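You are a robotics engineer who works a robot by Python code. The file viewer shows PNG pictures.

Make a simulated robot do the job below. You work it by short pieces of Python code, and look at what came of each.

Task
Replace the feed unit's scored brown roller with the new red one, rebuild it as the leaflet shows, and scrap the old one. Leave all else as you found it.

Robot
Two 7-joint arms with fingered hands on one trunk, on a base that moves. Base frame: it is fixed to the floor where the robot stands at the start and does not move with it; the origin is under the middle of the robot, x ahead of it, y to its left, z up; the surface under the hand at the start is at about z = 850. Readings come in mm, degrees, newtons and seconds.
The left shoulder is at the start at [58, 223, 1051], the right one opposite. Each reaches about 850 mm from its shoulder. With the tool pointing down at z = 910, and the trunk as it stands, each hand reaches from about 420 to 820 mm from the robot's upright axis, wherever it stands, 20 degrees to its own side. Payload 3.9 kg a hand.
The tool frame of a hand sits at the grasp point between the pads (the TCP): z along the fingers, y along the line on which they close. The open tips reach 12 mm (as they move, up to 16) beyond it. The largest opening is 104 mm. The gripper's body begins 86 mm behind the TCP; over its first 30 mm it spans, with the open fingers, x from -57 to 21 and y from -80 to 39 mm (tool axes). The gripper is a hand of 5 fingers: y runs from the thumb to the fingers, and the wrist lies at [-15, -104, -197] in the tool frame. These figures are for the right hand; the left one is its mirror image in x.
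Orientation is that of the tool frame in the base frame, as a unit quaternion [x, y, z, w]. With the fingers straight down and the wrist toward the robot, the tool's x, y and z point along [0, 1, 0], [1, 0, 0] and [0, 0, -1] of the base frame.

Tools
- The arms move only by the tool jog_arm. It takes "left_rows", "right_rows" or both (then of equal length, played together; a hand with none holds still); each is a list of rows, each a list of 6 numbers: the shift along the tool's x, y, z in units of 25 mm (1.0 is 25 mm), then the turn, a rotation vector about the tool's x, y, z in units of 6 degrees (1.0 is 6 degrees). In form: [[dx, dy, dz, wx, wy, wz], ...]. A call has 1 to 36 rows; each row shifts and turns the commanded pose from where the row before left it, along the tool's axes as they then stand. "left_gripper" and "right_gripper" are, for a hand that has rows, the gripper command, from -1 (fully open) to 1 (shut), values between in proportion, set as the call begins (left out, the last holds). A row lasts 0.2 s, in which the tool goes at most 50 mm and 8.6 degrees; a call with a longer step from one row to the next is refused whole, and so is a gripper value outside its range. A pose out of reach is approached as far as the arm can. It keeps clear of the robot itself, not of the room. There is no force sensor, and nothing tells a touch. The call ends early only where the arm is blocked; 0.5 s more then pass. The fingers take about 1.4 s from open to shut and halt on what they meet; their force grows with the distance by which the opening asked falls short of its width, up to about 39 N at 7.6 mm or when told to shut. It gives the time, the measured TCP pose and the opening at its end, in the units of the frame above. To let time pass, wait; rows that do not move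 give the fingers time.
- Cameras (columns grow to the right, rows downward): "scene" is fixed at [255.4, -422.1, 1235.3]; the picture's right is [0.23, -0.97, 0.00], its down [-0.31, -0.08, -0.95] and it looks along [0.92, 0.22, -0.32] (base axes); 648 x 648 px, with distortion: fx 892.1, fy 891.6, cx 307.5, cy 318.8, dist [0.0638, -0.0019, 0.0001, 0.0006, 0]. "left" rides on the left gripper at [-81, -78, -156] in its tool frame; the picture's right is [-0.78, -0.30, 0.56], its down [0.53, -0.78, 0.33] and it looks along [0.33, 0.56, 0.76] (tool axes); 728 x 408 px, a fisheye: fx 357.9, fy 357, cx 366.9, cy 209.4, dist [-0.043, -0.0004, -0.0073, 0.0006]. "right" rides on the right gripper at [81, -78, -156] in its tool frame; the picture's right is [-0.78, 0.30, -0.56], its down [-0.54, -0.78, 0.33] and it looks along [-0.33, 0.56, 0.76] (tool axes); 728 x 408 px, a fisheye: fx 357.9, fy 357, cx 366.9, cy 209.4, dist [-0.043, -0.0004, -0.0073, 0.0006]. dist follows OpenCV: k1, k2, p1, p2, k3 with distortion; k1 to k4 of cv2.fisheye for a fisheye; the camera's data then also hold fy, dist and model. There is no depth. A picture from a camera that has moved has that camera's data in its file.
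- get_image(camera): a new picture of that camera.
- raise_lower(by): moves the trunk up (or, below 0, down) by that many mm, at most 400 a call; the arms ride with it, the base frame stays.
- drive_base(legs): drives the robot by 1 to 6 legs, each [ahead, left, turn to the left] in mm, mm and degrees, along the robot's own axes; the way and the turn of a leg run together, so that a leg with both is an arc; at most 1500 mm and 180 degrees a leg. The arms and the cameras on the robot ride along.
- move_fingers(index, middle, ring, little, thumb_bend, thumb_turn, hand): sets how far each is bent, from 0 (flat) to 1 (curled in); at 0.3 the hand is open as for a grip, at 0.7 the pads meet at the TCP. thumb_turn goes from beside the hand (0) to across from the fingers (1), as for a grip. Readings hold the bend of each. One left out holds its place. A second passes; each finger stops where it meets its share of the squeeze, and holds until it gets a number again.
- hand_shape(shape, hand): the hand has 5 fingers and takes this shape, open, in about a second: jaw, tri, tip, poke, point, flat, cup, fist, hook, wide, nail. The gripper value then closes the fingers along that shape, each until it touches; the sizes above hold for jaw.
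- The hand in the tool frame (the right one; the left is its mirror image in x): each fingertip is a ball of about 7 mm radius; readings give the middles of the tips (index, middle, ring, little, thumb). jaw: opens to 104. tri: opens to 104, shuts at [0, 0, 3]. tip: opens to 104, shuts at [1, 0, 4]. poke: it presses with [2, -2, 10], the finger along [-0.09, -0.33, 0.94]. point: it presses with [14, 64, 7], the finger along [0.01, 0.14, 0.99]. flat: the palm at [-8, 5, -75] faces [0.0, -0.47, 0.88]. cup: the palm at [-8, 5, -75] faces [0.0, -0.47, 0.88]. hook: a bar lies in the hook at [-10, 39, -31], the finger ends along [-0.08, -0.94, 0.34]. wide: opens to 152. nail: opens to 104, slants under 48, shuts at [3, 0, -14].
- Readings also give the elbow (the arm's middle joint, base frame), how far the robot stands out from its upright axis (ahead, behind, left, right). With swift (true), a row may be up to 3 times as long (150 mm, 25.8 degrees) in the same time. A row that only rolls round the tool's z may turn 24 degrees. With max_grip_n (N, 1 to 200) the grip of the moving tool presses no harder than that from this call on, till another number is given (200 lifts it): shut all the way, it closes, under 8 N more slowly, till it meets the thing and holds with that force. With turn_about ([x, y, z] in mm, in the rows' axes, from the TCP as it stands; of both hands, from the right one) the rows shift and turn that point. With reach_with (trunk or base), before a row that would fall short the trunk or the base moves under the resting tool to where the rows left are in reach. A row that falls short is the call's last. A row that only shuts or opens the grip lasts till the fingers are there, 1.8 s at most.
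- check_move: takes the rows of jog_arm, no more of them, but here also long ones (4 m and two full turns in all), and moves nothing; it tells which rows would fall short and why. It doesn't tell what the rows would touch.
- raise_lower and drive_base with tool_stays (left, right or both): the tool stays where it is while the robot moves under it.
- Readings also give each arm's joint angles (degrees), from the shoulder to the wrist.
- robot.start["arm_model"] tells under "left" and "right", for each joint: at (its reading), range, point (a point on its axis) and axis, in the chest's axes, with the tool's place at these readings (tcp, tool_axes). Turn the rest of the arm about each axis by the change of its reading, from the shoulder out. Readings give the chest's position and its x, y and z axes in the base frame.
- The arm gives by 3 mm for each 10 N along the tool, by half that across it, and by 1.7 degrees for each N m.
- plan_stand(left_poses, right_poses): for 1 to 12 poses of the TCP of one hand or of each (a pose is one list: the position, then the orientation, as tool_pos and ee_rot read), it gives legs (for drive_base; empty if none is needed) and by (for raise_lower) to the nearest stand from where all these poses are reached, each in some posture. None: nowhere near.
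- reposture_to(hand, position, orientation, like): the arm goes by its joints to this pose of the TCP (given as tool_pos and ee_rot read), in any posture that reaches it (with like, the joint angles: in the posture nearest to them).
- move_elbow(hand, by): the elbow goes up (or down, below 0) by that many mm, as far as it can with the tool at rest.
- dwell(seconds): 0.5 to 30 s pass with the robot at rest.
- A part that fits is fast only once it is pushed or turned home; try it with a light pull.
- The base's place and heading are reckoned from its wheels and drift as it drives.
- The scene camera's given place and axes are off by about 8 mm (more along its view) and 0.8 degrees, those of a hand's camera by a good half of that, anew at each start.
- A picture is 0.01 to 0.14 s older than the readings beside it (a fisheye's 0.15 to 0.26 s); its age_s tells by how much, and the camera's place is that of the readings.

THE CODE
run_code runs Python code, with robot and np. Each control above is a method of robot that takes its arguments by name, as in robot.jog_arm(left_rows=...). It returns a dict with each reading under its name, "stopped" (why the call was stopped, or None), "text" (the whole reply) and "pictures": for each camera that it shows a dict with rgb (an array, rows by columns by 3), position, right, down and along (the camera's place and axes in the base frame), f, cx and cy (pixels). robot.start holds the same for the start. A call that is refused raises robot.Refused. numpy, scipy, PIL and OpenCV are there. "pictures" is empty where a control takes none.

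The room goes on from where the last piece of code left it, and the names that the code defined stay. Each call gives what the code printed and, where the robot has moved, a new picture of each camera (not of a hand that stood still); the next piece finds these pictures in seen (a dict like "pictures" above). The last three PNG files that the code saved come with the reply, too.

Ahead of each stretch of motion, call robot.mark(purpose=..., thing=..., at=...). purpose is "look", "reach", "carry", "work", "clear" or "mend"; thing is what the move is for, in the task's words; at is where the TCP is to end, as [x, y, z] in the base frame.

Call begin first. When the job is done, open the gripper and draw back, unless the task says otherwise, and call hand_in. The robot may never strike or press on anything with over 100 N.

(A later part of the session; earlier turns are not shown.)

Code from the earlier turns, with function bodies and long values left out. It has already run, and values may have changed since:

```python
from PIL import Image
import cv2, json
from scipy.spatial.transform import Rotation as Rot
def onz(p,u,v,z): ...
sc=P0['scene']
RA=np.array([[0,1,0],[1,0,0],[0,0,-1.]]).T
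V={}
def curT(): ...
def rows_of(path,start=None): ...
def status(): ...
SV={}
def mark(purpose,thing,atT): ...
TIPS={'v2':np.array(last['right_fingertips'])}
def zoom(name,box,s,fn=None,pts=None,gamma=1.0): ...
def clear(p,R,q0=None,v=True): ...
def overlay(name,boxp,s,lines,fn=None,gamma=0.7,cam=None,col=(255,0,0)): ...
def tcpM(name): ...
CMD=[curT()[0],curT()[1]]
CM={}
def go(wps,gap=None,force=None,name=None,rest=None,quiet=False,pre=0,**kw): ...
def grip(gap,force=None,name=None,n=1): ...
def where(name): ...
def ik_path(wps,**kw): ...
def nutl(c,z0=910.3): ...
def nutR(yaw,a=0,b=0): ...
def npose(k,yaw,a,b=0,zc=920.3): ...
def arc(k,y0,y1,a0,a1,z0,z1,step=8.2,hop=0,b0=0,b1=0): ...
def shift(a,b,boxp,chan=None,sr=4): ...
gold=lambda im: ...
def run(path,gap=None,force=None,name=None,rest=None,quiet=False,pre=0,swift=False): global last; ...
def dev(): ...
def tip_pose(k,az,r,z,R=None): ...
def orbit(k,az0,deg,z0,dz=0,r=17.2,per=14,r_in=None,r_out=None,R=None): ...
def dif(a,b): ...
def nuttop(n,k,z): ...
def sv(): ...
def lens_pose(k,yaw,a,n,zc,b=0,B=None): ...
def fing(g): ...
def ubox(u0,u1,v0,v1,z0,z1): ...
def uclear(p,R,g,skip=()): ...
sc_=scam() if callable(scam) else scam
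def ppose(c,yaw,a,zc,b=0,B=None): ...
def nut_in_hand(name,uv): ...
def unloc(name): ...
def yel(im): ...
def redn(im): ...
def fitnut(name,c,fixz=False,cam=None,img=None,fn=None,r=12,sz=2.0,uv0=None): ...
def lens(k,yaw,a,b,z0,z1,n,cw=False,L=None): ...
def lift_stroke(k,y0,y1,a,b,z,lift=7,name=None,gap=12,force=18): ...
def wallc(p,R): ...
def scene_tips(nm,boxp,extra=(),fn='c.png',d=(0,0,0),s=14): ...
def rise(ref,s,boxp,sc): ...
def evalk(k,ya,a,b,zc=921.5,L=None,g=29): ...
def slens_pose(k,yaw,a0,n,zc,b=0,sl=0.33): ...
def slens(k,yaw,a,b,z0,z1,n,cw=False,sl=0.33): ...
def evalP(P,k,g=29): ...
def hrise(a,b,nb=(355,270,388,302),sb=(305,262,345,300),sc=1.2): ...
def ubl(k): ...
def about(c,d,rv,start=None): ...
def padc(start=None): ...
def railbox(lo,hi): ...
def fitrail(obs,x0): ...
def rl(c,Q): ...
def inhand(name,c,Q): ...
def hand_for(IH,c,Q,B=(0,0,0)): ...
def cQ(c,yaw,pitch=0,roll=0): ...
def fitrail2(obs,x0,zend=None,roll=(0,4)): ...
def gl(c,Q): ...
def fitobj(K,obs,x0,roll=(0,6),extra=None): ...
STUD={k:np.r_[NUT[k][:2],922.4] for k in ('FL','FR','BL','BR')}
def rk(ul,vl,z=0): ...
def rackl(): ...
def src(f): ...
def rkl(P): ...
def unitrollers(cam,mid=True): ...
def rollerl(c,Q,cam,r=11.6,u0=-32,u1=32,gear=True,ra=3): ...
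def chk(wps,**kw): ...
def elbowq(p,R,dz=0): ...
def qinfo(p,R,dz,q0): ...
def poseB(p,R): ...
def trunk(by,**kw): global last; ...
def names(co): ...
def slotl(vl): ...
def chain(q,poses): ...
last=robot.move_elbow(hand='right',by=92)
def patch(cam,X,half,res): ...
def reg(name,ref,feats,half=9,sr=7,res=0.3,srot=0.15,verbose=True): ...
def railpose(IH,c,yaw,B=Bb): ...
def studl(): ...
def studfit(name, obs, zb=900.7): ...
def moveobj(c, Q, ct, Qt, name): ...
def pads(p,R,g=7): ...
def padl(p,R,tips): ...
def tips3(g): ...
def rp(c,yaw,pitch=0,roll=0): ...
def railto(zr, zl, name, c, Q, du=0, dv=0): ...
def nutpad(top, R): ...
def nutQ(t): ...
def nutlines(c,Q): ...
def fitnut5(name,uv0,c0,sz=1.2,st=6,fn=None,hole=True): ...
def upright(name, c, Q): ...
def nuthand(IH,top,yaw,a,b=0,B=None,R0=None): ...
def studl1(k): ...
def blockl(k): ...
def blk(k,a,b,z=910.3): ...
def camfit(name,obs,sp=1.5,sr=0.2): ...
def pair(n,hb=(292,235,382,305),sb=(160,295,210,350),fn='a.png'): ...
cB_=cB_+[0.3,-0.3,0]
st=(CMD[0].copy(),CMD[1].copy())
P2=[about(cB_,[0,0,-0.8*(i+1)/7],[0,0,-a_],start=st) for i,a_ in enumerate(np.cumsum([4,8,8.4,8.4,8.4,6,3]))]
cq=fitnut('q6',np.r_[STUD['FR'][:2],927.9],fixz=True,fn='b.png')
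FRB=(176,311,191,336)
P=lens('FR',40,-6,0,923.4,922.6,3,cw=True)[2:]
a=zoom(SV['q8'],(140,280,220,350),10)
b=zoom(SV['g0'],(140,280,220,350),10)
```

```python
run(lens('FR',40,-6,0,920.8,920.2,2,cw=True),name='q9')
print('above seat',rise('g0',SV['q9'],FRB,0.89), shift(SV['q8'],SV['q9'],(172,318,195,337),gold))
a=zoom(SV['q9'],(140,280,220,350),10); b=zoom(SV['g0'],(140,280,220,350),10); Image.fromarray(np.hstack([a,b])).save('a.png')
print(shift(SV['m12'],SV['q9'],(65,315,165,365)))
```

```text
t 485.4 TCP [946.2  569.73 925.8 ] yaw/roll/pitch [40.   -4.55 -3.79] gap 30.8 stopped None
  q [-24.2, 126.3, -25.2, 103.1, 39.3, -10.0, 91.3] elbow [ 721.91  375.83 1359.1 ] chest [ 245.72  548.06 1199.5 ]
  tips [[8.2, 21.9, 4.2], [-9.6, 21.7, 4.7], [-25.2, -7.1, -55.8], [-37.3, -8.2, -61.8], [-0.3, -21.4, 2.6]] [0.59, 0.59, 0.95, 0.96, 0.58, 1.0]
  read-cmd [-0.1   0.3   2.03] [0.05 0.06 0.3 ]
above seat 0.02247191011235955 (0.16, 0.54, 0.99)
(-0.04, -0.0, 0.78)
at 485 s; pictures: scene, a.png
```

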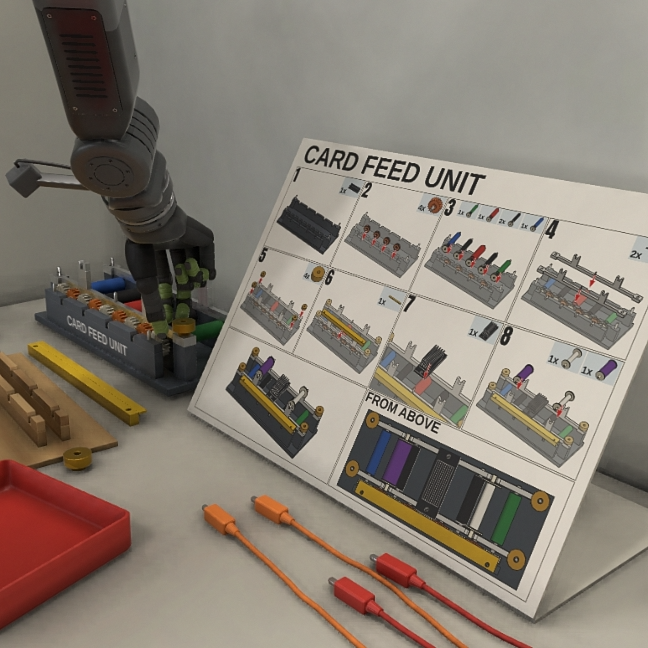

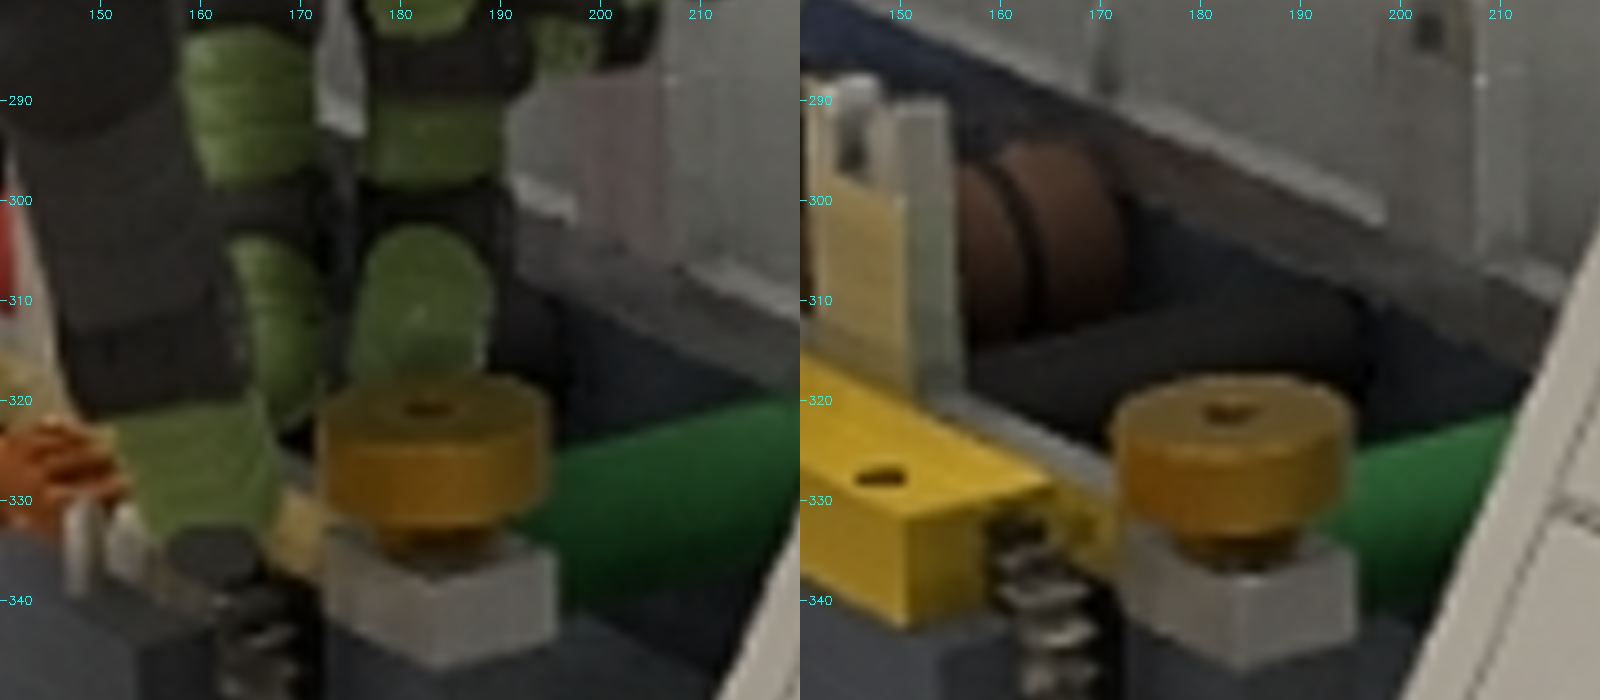

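```python
def tighten(k,y0,y1,a,b,z,ymid,amid,name,force=18):
    P=[lens_pose(k,ymid+(y0-ymid)*0.15,amid,(-9,-0.5),z,b)]+arc(k,ymid+(y0-ymid)*0.2,y0,amid,a,z,z,b0=b,b1=b)
    run(P,quiet=True)
    run([],gap=10,force=force,rest=1,name=name+'a',quiet=True); e0=np.degrees(Rot.from_matrix(curT()[1]@CMD[1].T).as_rotvec()); print('closed',last['right_finger_gap'],TIPS[name+'a'][[0,1,4]].tolist(),dev(),e0)
    run(arc(k,y0,y1,a,a,z,z-0.3,b0=b,b1=b),name=name,quiet=True); e1=np.degrees(Rot.from_matrix(curT()[1]@CMD[1].T).as_rotvec()); print('turned',last['right_finger_gap'],TIPS[name][[0,1,4]].tolist(),dev(),e1,'twist',(e1-e0)[2].round(2))
    Image.fromarray(np.hstack([zoom(name+'a',(310,220,410,320),7,gamma=0.7),zoom(name,(310,220,410,320),7,gamma=0.7)])).save('b.png')
tighten('FR',70,10,-10,0,920.4,40,-6,'q10')
a=zoom(SV['q10'],(140,280,220,350),10); b=zoom(SV['g0'],(140,280,220,350),10); Image.fromarray(np.hstack([a,b])).save('a.png')
print(shift(SV['m12'],SV['q10'],(65,315,150,365)))
```

```text
closed 20.4 [[8.5, 14.9, 2.9], [-10.1, 14.4, 2.9], [0.1, -16.9, 1.5]] [-1.07 -3.02  1.39] [ 0.15 -0.06  0.38]
turned 19.4 [[8.5, 14.9, 2.9], [-10.1, 14.4, 2.9], [-0.3, -15.4, 1.1]] [-0.63 -2.81  1.79] [-0.1  -0.13  0.09] twist -0.29
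(0.0, -0.04, 0.87)
at 491 s; pictures: scene, right, b.png, a.png
```

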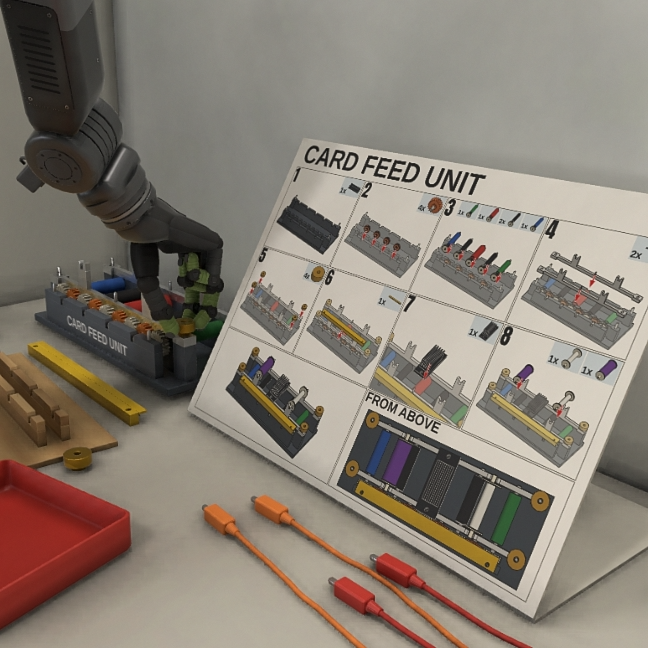

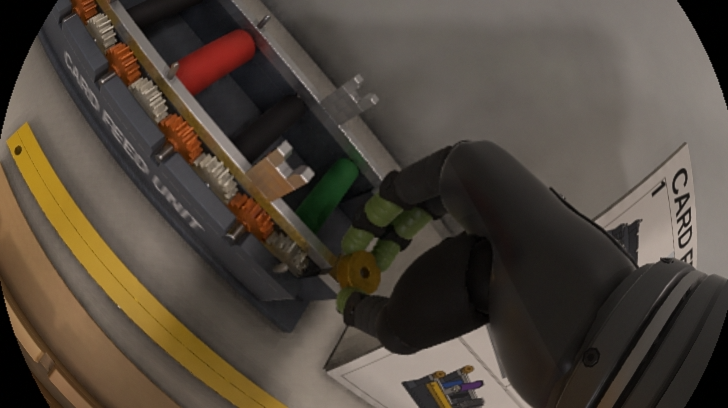

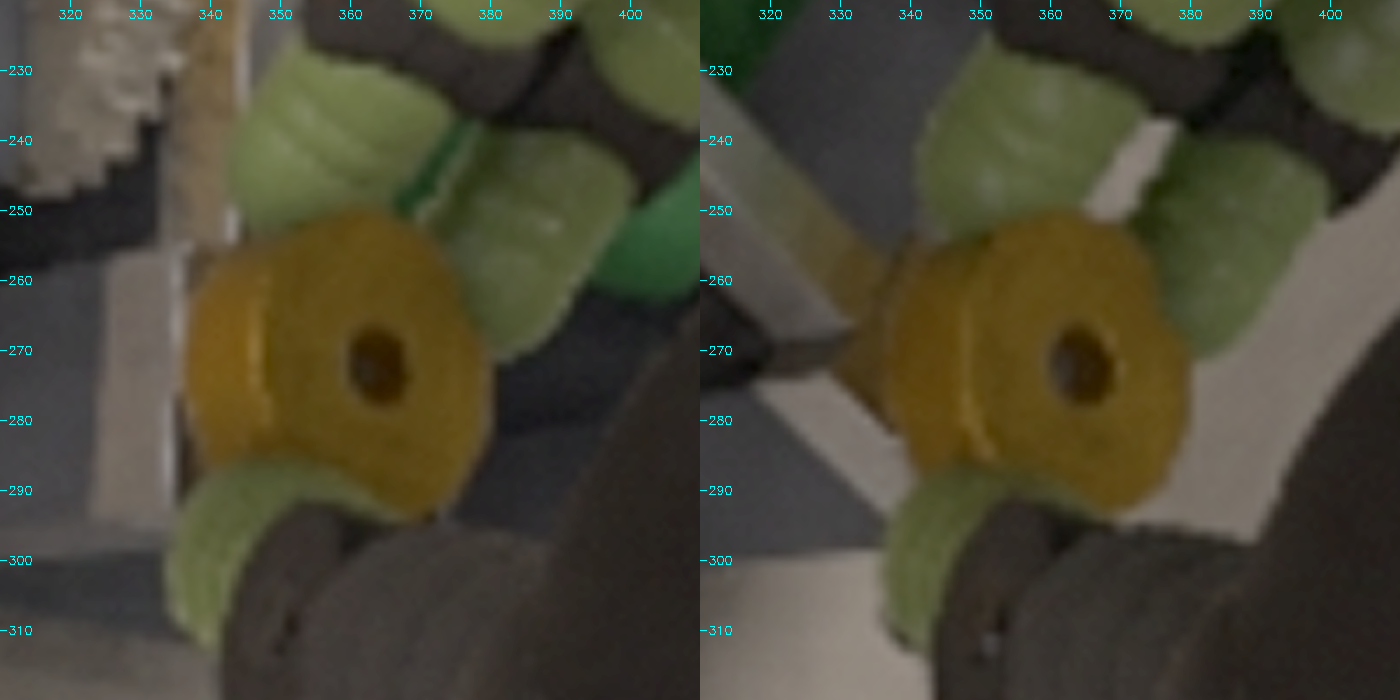

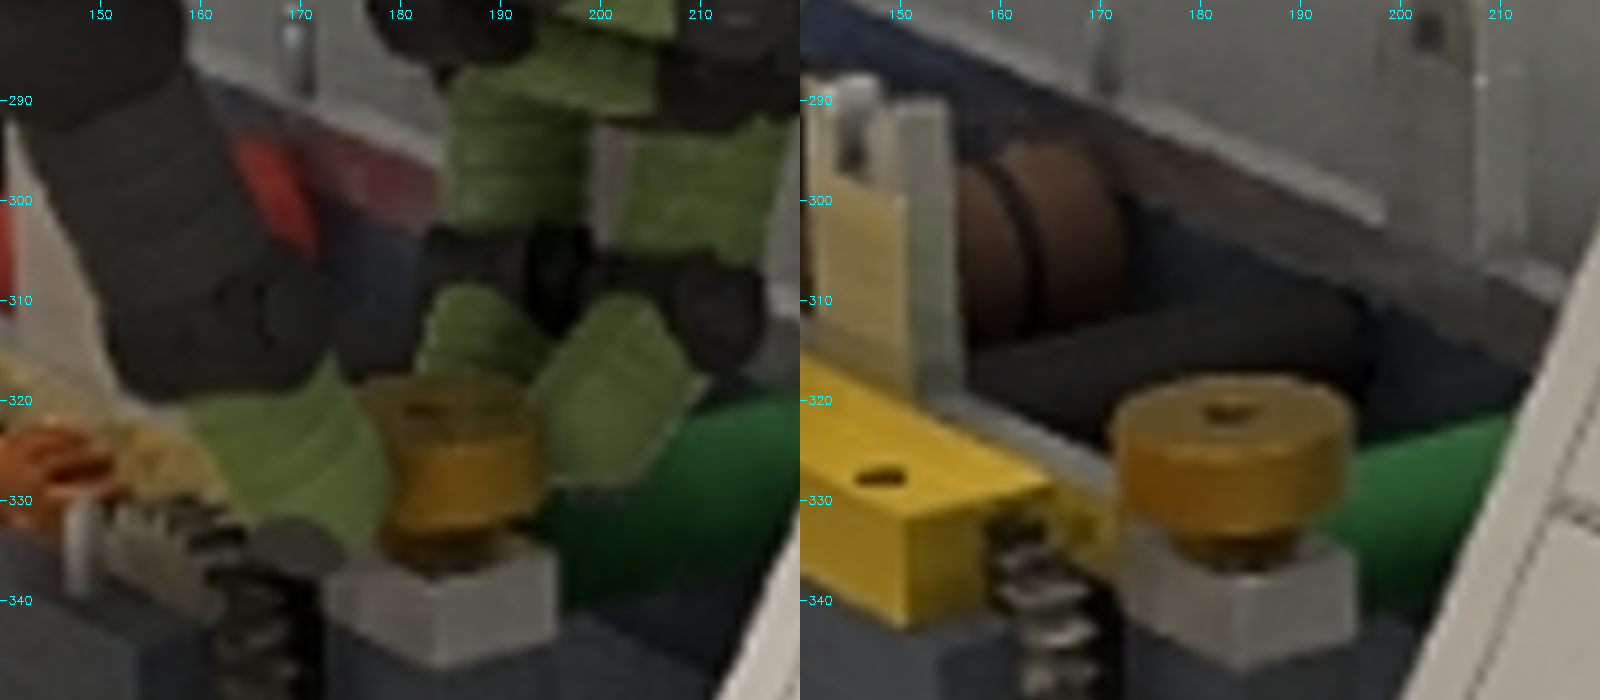

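```python
run(arc('FR',10,-8,-10,-10,920.1,920.1),name='q11',quiet=True)
IB_,TB_=(342,232,362,250),(335,288,362,315)
print('index',shift(V['q10a'][0],V['q10'][0],IB_),shift(V['q10a'][0],V['q11'][0],IB_),'thumb',shift(V['q10a'][0],V['q10'][0],TB_),shift(V['q10a'][0],V['q11'][0],TB_))
print(np.degrees(Rot.from_matrix(curT()[1]@CMD[1].T).as_rotvec()))
mark('clear','thumb nut',CMD[0]+[0,0,40])
grip(33,name='q12',n=1)
print('index',shift(V['q10a'][0],V['q12'][0],(330,290,345,320),sr=9))
print('above seat',rise('g0',SV['q12'],FRB,0.89), shift(SV['q9'],SV['q12'],(176,318,192,337),gold))
a=zoom(SV['q12'],(140,280,220,350),10); b=zoom(SV['g0'],(140,280,220,350),10); Image.fromarray(np.hstack([a,b])).save('a.png')
Image.fromarray(np.hstack([zoom('q10',(310,220,410,320),7,gamma=0.7),zoom('q11',(310,220,410,320),7,gamma=0.7)])).save('b.png')
```

```text
index (2.0, 4.0, 0.56) (2.5, 4.0, 0.45) thumb (2.05, -1.07, 0.8) (1.71, -1.39, 0.74)
[ 0.18 -0.14  0.42]
t 493.5 TCP [955.99 554.49 924.7 ] yaw/roll/pitch [-8.27 -9.6   1.48] gap 34.2 stopped None
  q [-37.6, 131.6, -8.6, 100.4, 71.0, -46.0, 107.2] elbow [ 738.4   432.93 1354.7 ] chest [ 244.66  547.31 1198.6 ]
  tips [[8.7, 24.9, 4.5], [-9.3, 24.5, 4.7], [-25.5, -6.6, -57.3], [-36.7, -8.5, -62.8], [-0.3, -24.4, 3.6]] [0.57, 0.57, 0.96, 0.97, 0.56, 1.0]
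  read-cmd [ 0.47 -1.17  1.09] [0.29 0.05 0.3 ]
index (6.41, -2.18, 0.29)
above seat 0.1797752808988764 (0.0, -0.06, 0.99)
at 493 s; pictures: scene, right, a.png, b.png
```

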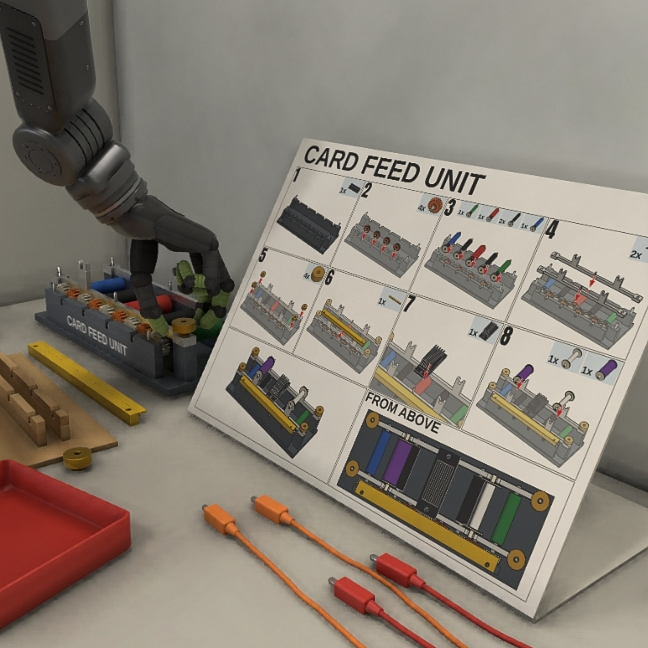

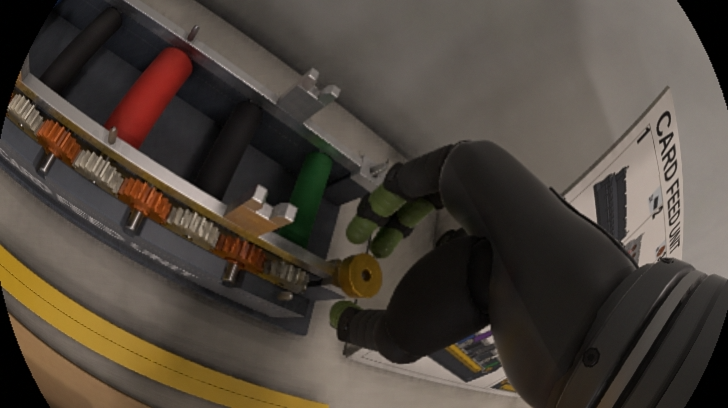

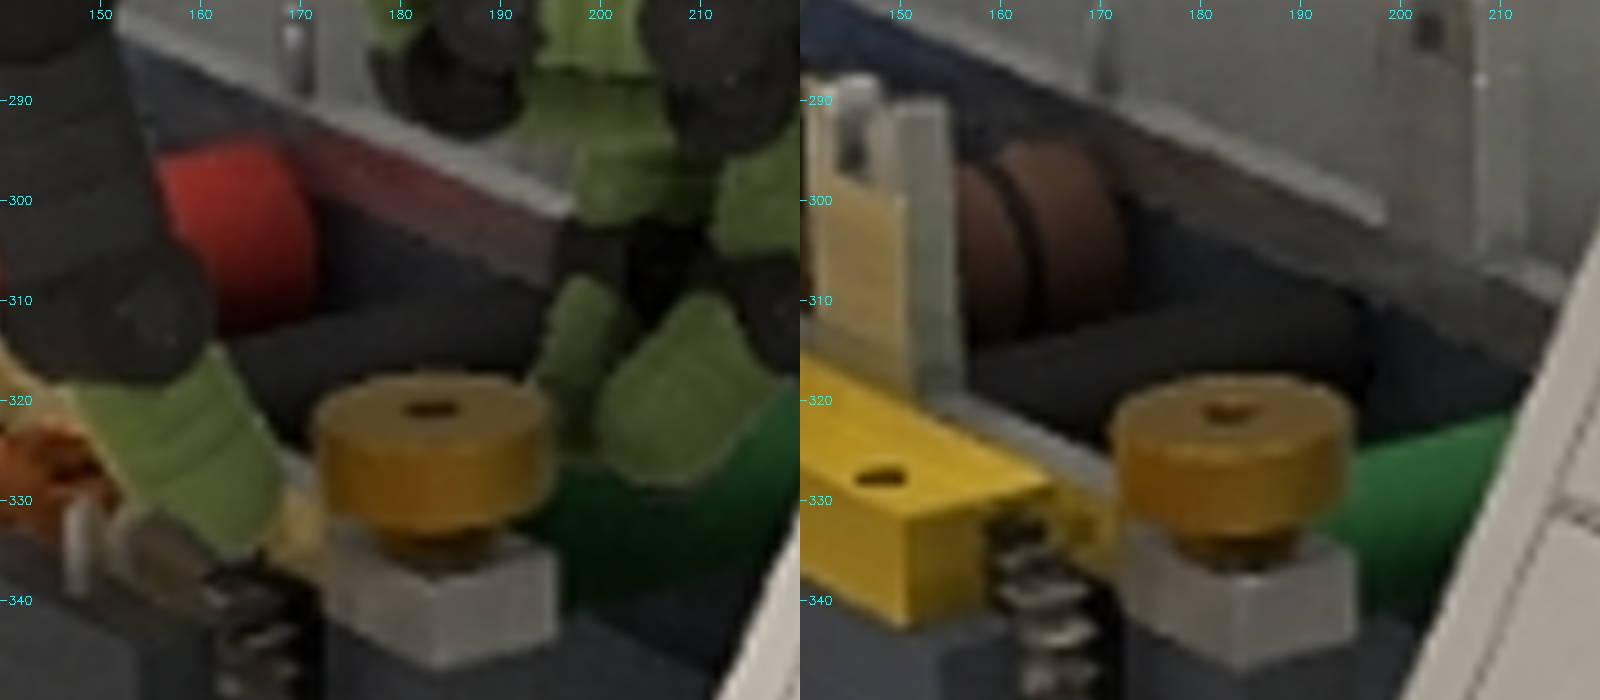

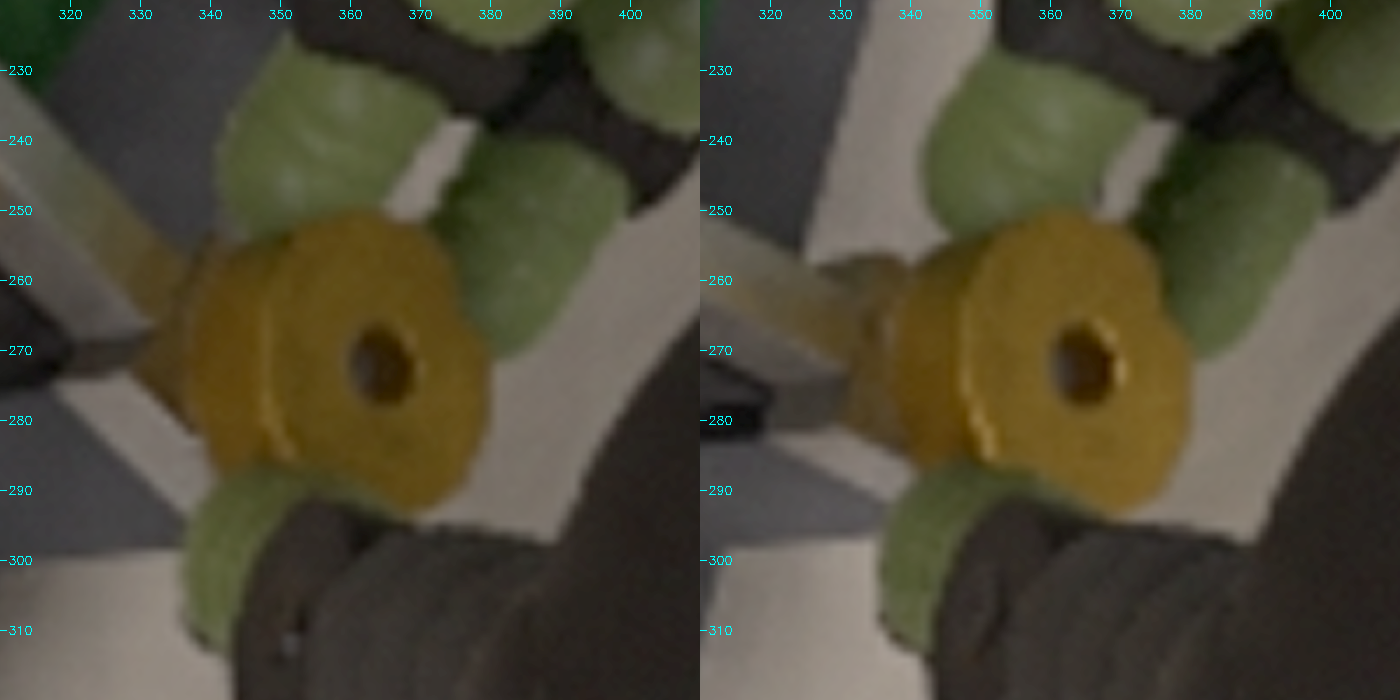

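```python
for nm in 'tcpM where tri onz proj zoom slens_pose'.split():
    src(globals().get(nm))
print(list(sc_.keys()) if isinstance(sc_,dict) else None); print(sc)
print(list(V.keys())[-30:])
s=sv(); Image.fromarray(cv2.resize(s['rgb'],None,fx=1.6,fy=1.6,interpolation=cv2.INTER_CUBIC)).save('a.png')
g=robot.get_image(camera='right')['pictures']['right']; Image.fromarray(cv2.resize(g['rgb'],None,fx=1.6,fy=1.6,interpolation=cv2.INTER_CUBIC)).save('b.png')
status()
```

```text
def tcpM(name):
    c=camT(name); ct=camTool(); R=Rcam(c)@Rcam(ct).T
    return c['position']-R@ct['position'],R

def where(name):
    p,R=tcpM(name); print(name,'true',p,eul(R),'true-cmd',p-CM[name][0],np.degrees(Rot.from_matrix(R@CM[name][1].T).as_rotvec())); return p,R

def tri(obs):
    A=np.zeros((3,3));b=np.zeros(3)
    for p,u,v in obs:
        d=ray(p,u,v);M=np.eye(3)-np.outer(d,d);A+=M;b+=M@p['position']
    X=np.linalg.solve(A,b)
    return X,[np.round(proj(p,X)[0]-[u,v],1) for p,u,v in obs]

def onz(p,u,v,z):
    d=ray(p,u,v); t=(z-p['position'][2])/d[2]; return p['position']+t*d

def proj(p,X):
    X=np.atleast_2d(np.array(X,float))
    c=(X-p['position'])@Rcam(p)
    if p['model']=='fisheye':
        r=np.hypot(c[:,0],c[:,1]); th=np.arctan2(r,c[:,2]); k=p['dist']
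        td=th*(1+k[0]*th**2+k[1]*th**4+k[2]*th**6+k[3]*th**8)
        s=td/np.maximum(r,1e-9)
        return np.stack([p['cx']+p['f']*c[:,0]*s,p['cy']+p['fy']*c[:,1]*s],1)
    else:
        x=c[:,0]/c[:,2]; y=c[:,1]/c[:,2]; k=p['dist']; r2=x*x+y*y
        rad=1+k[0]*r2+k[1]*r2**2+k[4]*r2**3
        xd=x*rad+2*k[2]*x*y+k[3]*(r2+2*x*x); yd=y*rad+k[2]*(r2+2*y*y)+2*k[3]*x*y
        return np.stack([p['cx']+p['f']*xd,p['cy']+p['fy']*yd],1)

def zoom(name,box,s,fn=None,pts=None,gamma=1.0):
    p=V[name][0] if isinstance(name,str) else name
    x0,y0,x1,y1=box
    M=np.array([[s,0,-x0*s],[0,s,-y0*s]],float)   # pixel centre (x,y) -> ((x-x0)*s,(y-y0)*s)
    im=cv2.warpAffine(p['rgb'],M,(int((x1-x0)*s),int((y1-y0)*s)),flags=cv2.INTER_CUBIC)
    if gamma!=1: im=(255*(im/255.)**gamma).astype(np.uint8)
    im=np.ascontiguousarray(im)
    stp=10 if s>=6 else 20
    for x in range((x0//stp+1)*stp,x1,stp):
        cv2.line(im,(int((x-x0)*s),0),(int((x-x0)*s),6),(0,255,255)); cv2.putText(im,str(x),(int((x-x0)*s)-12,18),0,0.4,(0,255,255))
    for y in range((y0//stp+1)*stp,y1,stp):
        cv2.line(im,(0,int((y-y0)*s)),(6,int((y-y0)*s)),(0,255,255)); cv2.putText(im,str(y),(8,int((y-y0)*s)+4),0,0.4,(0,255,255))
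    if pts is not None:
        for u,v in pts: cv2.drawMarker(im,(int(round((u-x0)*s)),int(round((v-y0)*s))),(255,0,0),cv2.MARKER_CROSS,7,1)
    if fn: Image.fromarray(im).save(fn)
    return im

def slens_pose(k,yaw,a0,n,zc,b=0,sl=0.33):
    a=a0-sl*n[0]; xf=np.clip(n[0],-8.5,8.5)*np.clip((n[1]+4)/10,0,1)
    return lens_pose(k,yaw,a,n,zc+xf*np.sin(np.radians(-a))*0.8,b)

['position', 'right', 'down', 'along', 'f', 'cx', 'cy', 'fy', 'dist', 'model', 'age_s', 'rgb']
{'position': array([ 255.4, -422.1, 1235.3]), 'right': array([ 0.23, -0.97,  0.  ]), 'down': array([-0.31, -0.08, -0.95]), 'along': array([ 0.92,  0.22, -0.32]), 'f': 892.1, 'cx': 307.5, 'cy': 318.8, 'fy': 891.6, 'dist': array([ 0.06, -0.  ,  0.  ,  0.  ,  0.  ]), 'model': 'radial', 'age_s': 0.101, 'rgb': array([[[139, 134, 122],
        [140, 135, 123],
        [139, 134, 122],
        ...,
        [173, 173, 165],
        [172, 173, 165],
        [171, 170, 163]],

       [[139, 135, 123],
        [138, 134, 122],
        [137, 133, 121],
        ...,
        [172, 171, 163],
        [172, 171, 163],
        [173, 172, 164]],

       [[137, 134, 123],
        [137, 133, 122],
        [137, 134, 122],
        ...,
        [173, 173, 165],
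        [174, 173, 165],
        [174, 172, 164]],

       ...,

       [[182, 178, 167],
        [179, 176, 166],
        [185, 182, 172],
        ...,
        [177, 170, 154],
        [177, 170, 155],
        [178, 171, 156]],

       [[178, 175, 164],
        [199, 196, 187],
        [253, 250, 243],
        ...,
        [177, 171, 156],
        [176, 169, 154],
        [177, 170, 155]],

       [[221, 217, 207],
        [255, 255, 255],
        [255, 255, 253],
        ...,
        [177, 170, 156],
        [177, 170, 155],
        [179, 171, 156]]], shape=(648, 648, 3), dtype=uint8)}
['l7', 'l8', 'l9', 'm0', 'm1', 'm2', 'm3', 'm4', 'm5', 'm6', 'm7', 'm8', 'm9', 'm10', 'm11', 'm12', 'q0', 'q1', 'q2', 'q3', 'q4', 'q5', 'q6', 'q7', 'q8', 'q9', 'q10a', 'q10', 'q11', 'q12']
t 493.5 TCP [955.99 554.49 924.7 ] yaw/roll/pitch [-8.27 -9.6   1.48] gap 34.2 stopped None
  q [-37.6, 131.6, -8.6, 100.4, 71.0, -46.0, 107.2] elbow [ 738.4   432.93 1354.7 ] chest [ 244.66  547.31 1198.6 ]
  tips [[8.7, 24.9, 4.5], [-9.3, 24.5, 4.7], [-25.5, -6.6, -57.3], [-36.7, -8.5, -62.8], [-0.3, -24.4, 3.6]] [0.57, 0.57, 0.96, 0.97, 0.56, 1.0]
at 493 s; pictures: a.png, b.png
```

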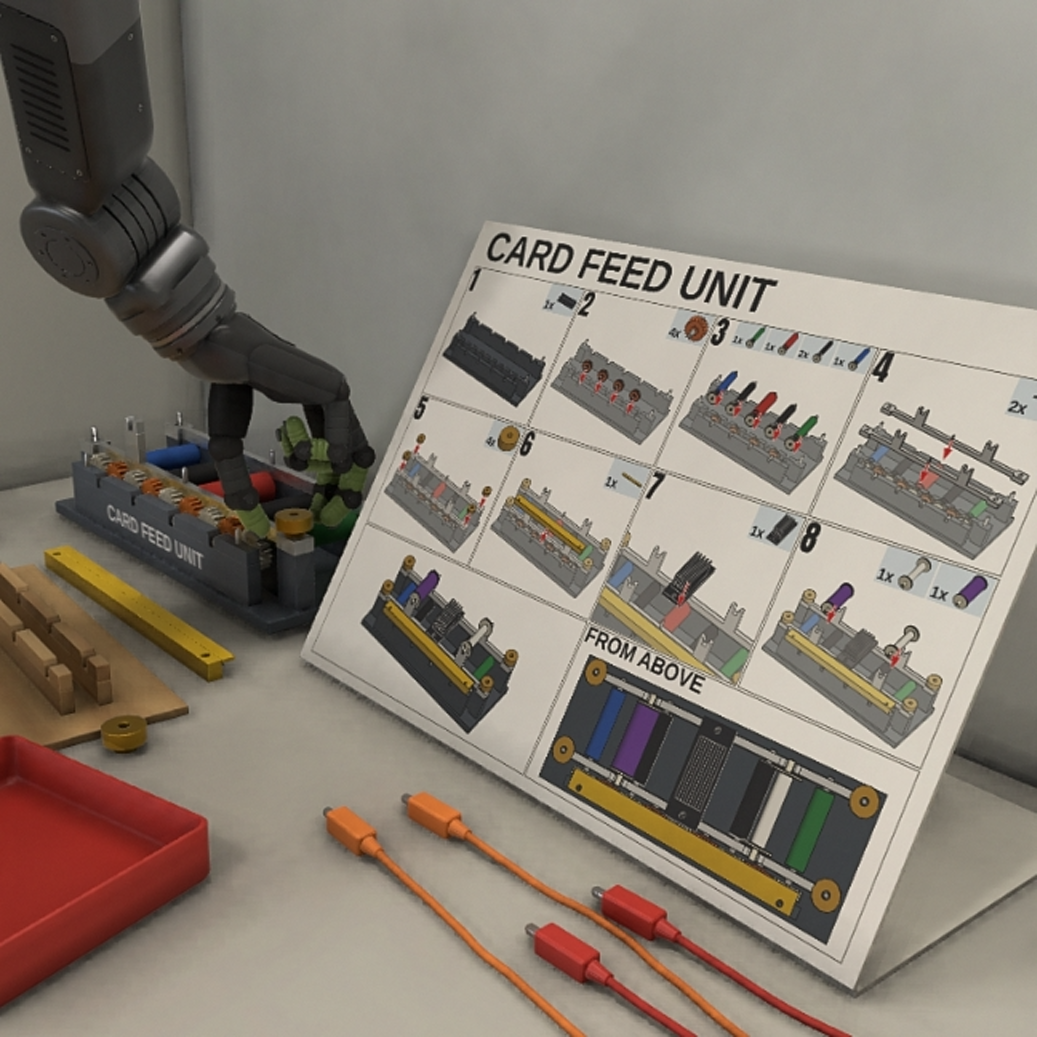

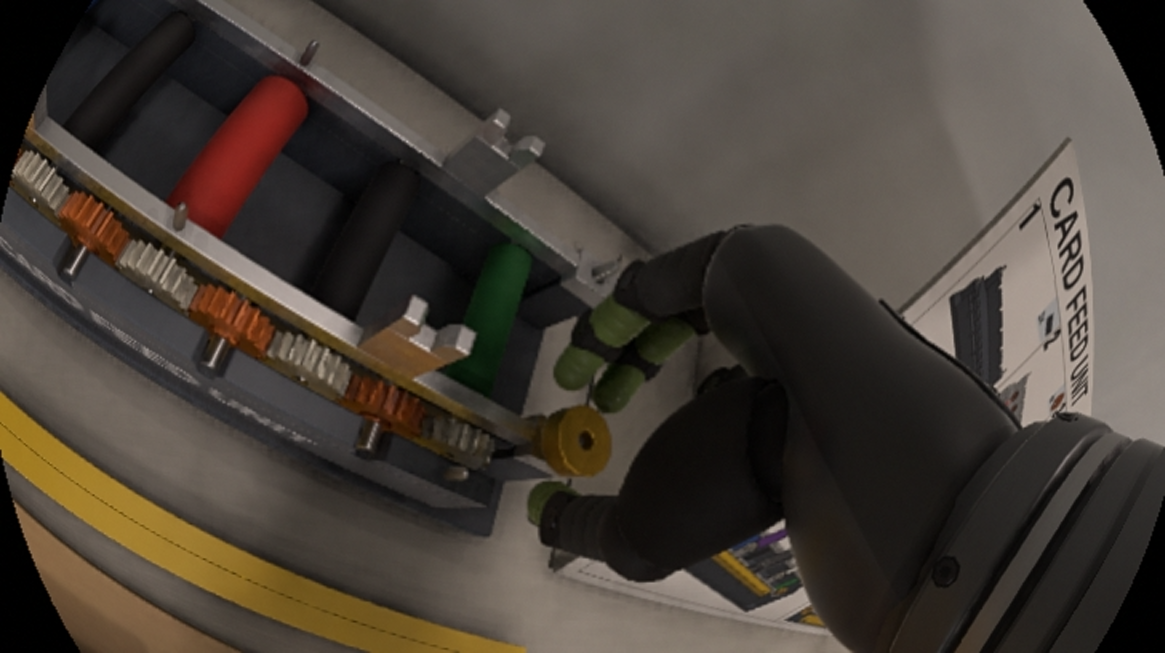

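```python
for n in ['m11','m12','q0','q1','q2','q3','q4','q5','q6','q7','q8','q9','q10a','q10','q11','q12']:
    p,R=CM[n]; print(n,p.round(1),Rot.from_matrix(R@RA.T).as_euler('zxy',degrees=True).round(1),TIPS[n][[0,1,4]].tolist())
print({k:v for k,v in sc_.items() if k!='rgb'})
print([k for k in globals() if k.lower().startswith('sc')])
s=sv()
c=fitnut('scene',[784,462,863.3],fixz=True,cam=sc_,img=s['rgb'],uv0=(78,453))
im=overlay(s,(40,420,130,490),12,nutl(c,c[2]-14.6),'a.png',cam=sc_)
```

```text
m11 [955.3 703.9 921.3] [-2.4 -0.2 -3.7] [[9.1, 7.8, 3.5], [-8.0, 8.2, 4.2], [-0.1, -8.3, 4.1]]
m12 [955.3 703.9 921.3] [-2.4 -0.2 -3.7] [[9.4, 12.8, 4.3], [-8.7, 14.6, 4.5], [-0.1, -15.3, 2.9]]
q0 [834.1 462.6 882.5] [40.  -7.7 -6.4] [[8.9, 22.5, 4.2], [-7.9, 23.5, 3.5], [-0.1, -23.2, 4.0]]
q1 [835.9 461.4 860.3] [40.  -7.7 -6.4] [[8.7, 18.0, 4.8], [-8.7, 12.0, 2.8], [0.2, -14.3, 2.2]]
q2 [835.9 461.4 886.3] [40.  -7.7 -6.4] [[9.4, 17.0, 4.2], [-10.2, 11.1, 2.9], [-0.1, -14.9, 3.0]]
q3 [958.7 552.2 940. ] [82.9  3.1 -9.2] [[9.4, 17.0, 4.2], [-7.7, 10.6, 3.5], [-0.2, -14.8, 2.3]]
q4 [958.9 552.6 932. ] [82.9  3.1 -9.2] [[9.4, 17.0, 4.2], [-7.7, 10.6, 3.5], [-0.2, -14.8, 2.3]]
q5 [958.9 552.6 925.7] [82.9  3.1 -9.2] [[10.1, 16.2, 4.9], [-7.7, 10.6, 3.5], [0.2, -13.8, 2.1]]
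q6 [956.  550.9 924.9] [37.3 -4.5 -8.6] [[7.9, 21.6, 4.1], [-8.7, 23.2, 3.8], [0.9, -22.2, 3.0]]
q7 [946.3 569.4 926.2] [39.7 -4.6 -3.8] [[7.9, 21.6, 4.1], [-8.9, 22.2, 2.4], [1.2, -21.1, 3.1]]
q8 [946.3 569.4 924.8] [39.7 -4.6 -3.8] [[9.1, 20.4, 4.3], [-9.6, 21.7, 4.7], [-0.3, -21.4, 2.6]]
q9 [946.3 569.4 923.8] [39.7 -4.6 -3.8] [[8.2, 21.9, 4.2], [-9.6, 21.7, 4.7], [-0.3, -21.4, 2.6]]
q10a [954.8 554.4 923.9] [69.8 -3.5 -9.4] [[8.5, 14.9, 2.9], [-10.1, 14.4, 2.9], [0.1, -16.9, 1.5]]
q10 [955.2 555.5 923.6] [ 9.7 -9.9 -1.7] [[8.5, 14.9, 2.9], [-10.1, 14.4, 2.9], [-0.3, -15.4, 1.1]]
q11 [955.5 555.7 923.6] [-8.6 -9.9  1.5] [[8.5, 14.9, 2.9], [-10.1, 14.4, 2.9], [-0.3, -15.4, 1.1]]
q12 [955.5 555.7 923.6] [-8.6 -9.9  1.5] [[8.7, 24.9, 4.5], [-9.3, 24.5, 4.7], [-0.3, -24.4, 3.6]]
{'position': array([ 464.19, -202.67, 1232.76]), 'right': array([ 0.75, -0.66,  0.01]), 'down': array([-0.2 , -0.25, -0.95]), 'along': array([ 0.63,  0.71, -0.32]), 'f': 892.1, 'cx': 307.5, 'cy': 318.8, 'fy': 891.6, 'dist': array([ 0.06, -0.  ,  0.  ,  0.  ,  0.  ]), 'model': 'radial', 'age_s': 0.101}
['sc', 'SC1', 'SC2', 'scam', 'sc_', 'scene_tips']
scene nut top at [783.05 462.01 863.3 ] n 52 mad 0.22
at 493 s; pictures: a.png
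```

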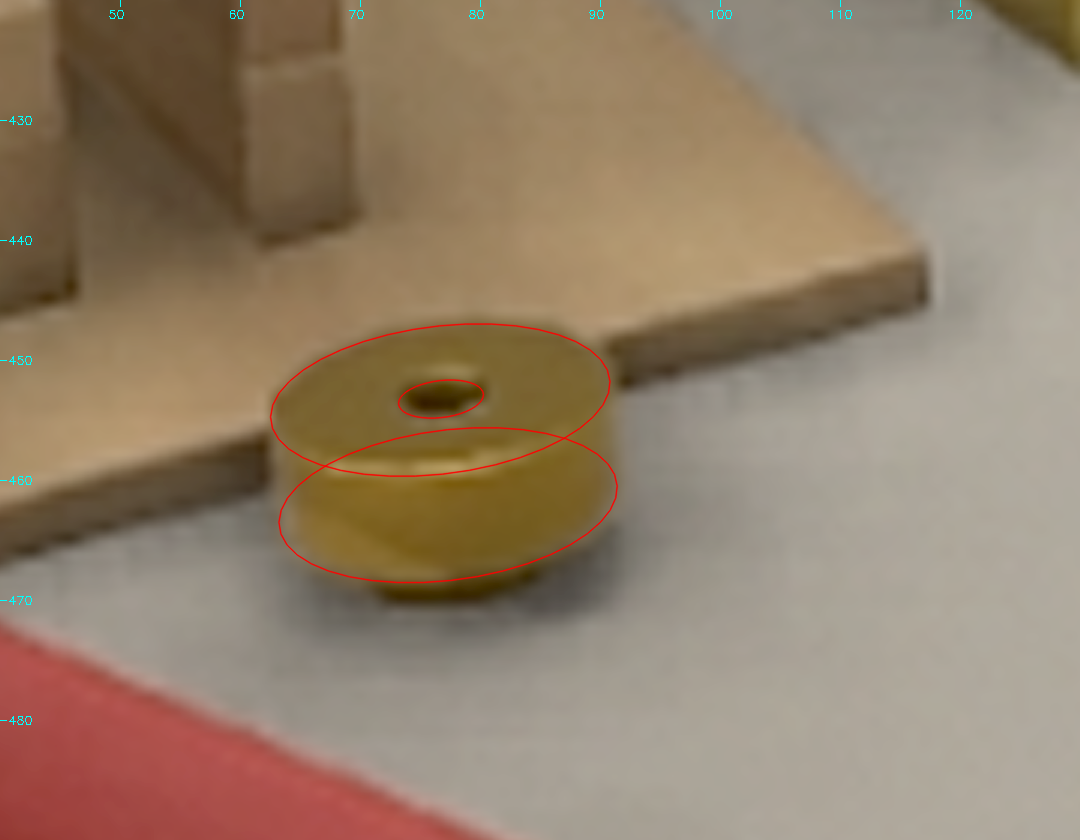

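```python
for px in [(117,441),(91,448.5),(62,455.5),(40,462)]: print(onz(sc_,*px,854).round(1))
cN=np.array([783.05,462.0,863.3])
p0,R0=CMD[0].copy(),CMD[1].copy()
ph,Rh=ppose(cN,-3,-12,860+20)
print(ph)
W=[(p0+[0,0,42],None),(np.array([860,500,960.]),nutR(-5,-11)),(ph+[0,0,25],Rh),(ph,Rh)]
ik_path(W); chk(W)
for n in ['c0','c1','c2','c3']:
    if n in CM: p,R=CM[n]; print(n,p.round(1),Rot.from_matrix(R@RA.T).as_euler('zxy',degrees=True).round(1),TIPS[n][[0,1,4]].tolist())
for yaw in (32,20,3,-25):
    p,R=npose('BR',yaw,-12,0,937); clear(p,R); print(uclear(p,R,24)[:2])
```

```text
[830.8 476.9 854. ]
[805.3 478.8 854. ]
[779.1 483.2 854. ]
[758.8 484.4 854. ]
[781.22 465.7  883.48]
10 rows; leaflet 25 wall 97 ikerr 0.0 end q [-21. 120. -30. 138.  35. -66. 133.] elbow [ 727.  340. 1334.]
10 every row is in reach
right fingertips at the last pose, as now bent (base frame): [[931.0, -75.0, 879.0], [920.0, -89.0, 882.0], [894.0, -72.0, 945.0], [887.0, -79.0, 954.0], [888.0, -52.0, 881.0]]
c0 [1031.8  553.3  937. ] [-22.9 -11.1   4.6] [[9.0, 23.9, 4.2], [-9.1, 24.6, 3.7], [0.0, -25.1, 2.6]]
c1 [1032.1  568.4  925.3] [ 2.6 -6.4 -0.3] [[7.8, 20.4, 4.8], [-8.9, 20.0, 3.8], [0.4, -21.6, 2.4]]
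c2 [1032.1  568.4  926.3] [ 2.6 -6.4 -0.3] [[9.2, 21.4, 4.0], [-8.7, 21.3, 3.5], [-0.5, -21.4, 1.8]]
c3 [1029.7  551.4  931.5] [ 32.1 -10.2  -6.3] [[8.5, 14.3, 3.7], [-8.7, 12.5, 3.1], [0.7, -16.6, 3.4]]
p [1030.44  554.69  940.48] q [-35. 126. -15.  86.  81. -16.  53.] err 0.0 elb [ 740.  395. 1338.] leaf hand 26 arm 88 wall 31
(np.float64(12.2), 'studBR')
p [1030.6   554.9   940.48] q [-38. 127. -11.  86.  76. -25.  69.] err 0.0 elb [ 742.  409. 1338.] leaf hand 27 arm 98 wall 26
(np.float64(13.0), 'studBR')
p [1030.91  555.14  940.48] q [-43. 129.  -4.  83.  80. -39.  80.] err 0.0 elb [ 748.  426. 1330.] leaf hand 31 arm 110 wall 22
(np.float64(12.6), 'studBR')
p [1031.52  555.32  940.48] q [-53. 133.   5.  72.  94. -57.  92.] err 0.0 elb [ 756.  468. 1311.] leaf hand 19 arm 125 wall 19
(np.float64(12.2), 'studBR')
at 493 s; pictures: scene
```

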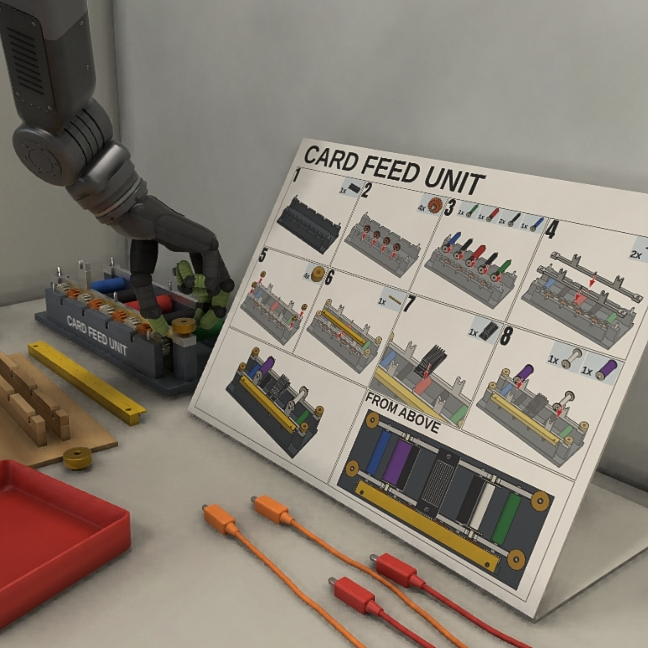

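```python
am=robot.start['arm_model']['right']
print(am if not isinstance(am,dict) else {k:(v if k!='joints' else [j['range'] for j in v]) for k,v in am.items()})
for yaw,b in ((0,0),(0,-5),(0,-8)):
    ph,Rh=ppose(cN,yaw,-12,860,b=b); clear(ph,Rh)
```

```text
{'at': [95.77, 40.35, -54.71, 97.14, -119.29, 98.77, -135.09], 'range': [[-66.0, 170.0], [-23.0, 147.0], [-147.0, 147.0], [2.0, 144.0], [-164.0, 164.0], [-115.0, 115.0], [-172.0, 172.0]], 'point': [[37.7, -153.7, 0.3], [37.7, -223.2, 0.3], [112.2, -286.9, 8.0], [295.4, -422.9, 38.5], [347.2, -366.7, 101.1], [423.0, -223.2, 227.4], [463.0, -223.2, 189.7]], 'axis': [[0.0, -1.0, -0.0002], [0.1027, 0.0002, -0.9947], [0.7581, -0.6474, 0.0781], [-0.4558, -0.4405, 0.7734], [0.3684, 0.6976, 0.6144], [-0.4837, 0.7083, -0.5142], [0.7285, 0.0002, -0.6851]], 'slides': [False, False, False, False, False, False, False], 'tcp': [559.3, -208.2, 50.7], 'tool_axes': [[-0.0001, 1.0, 0.0001], [0.9855, 0.0001, 0.1695], [0.1695, 0.0002, -0.9855]]}
p [781.16 465.67 863.48] q [-28. 119. -28. 137.  29. -65. 137.] err 0.0 elb [ 737.  354. 1322.] leaf hand 101 arm 264 wall 272
p [780.68 465.67 863.4 ] q [-33. 117. -24. 138.  24. -73. 141.] err 0.0 elb [ 744.  354. 1306.] leaf hand 107 arm 274 wall 277
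p [780.4  465.67 863.34] q [-36. 116. -22. 139.  21. -78. 143.] err 0.0 elb [ 748.  355. 1294.] leaf hand 111 arm 279 wall 281
at 493 s; pictures: none, as the robot has not moved
```

```python
ph,Rh=ppose(cN,0,-12,860+19)
mark('reach','thumb nut (for back right stud)',ppose(cN,0,-12,860)[0])
p0=CMD[0].copy()
W=[(p0+[0,0,42],None),(np.array([850,505,960.]),nutR(-3,-11)),(ph+[0,0,28],Rh),(ph,Rh)]
go(W,name='s0',rest=4)
where('s0')
c=fitnut('s0',cN,fixz=True,fn='a.png')
Image.fromarray(zoom(SV['s0'],(20,380,150,500),8,gamma=0.8)).save('b.png')
```

```text
t 496.4 TCP [781.02 463.77 883.5 ] yaw/roll/pitch [ -0.24 -11.82  -0.29] gap 34.2 stopped None
  q [-15.2, 117.0, -35.0, 138.9, 31.2, -66.4, 129.5] elbow [ 722.47  322.94 1329.1 ] chest [ 243.32  546.26 1201.6 ]
  tips [[9.0, 22.8, 4.5], [-9.3, 24.5, 4.7], [-25.7, -7.1, -55.9], [-36.3, -7.7, -62.2], [-0.3, -24.4, 3.6]] [0.57, 0.57, 0.95, 0.96, 0.56, 1.0]
  read-cmd [-0.14 -1.9   1.02] [ 0.18 -0.34  0.22]
s0 true [781.02 463.77 883.5 ] [ -0.24 -11.82  -0.29] true-cmd [-0.14 -1.9   1.02] [ 0.18 -0.34  0.22]
s0 nut top at [784.29 463.95 863.3 ] n 70 mad 0.1
at 496 s; pictures: scene, right, a.png, b.png
```

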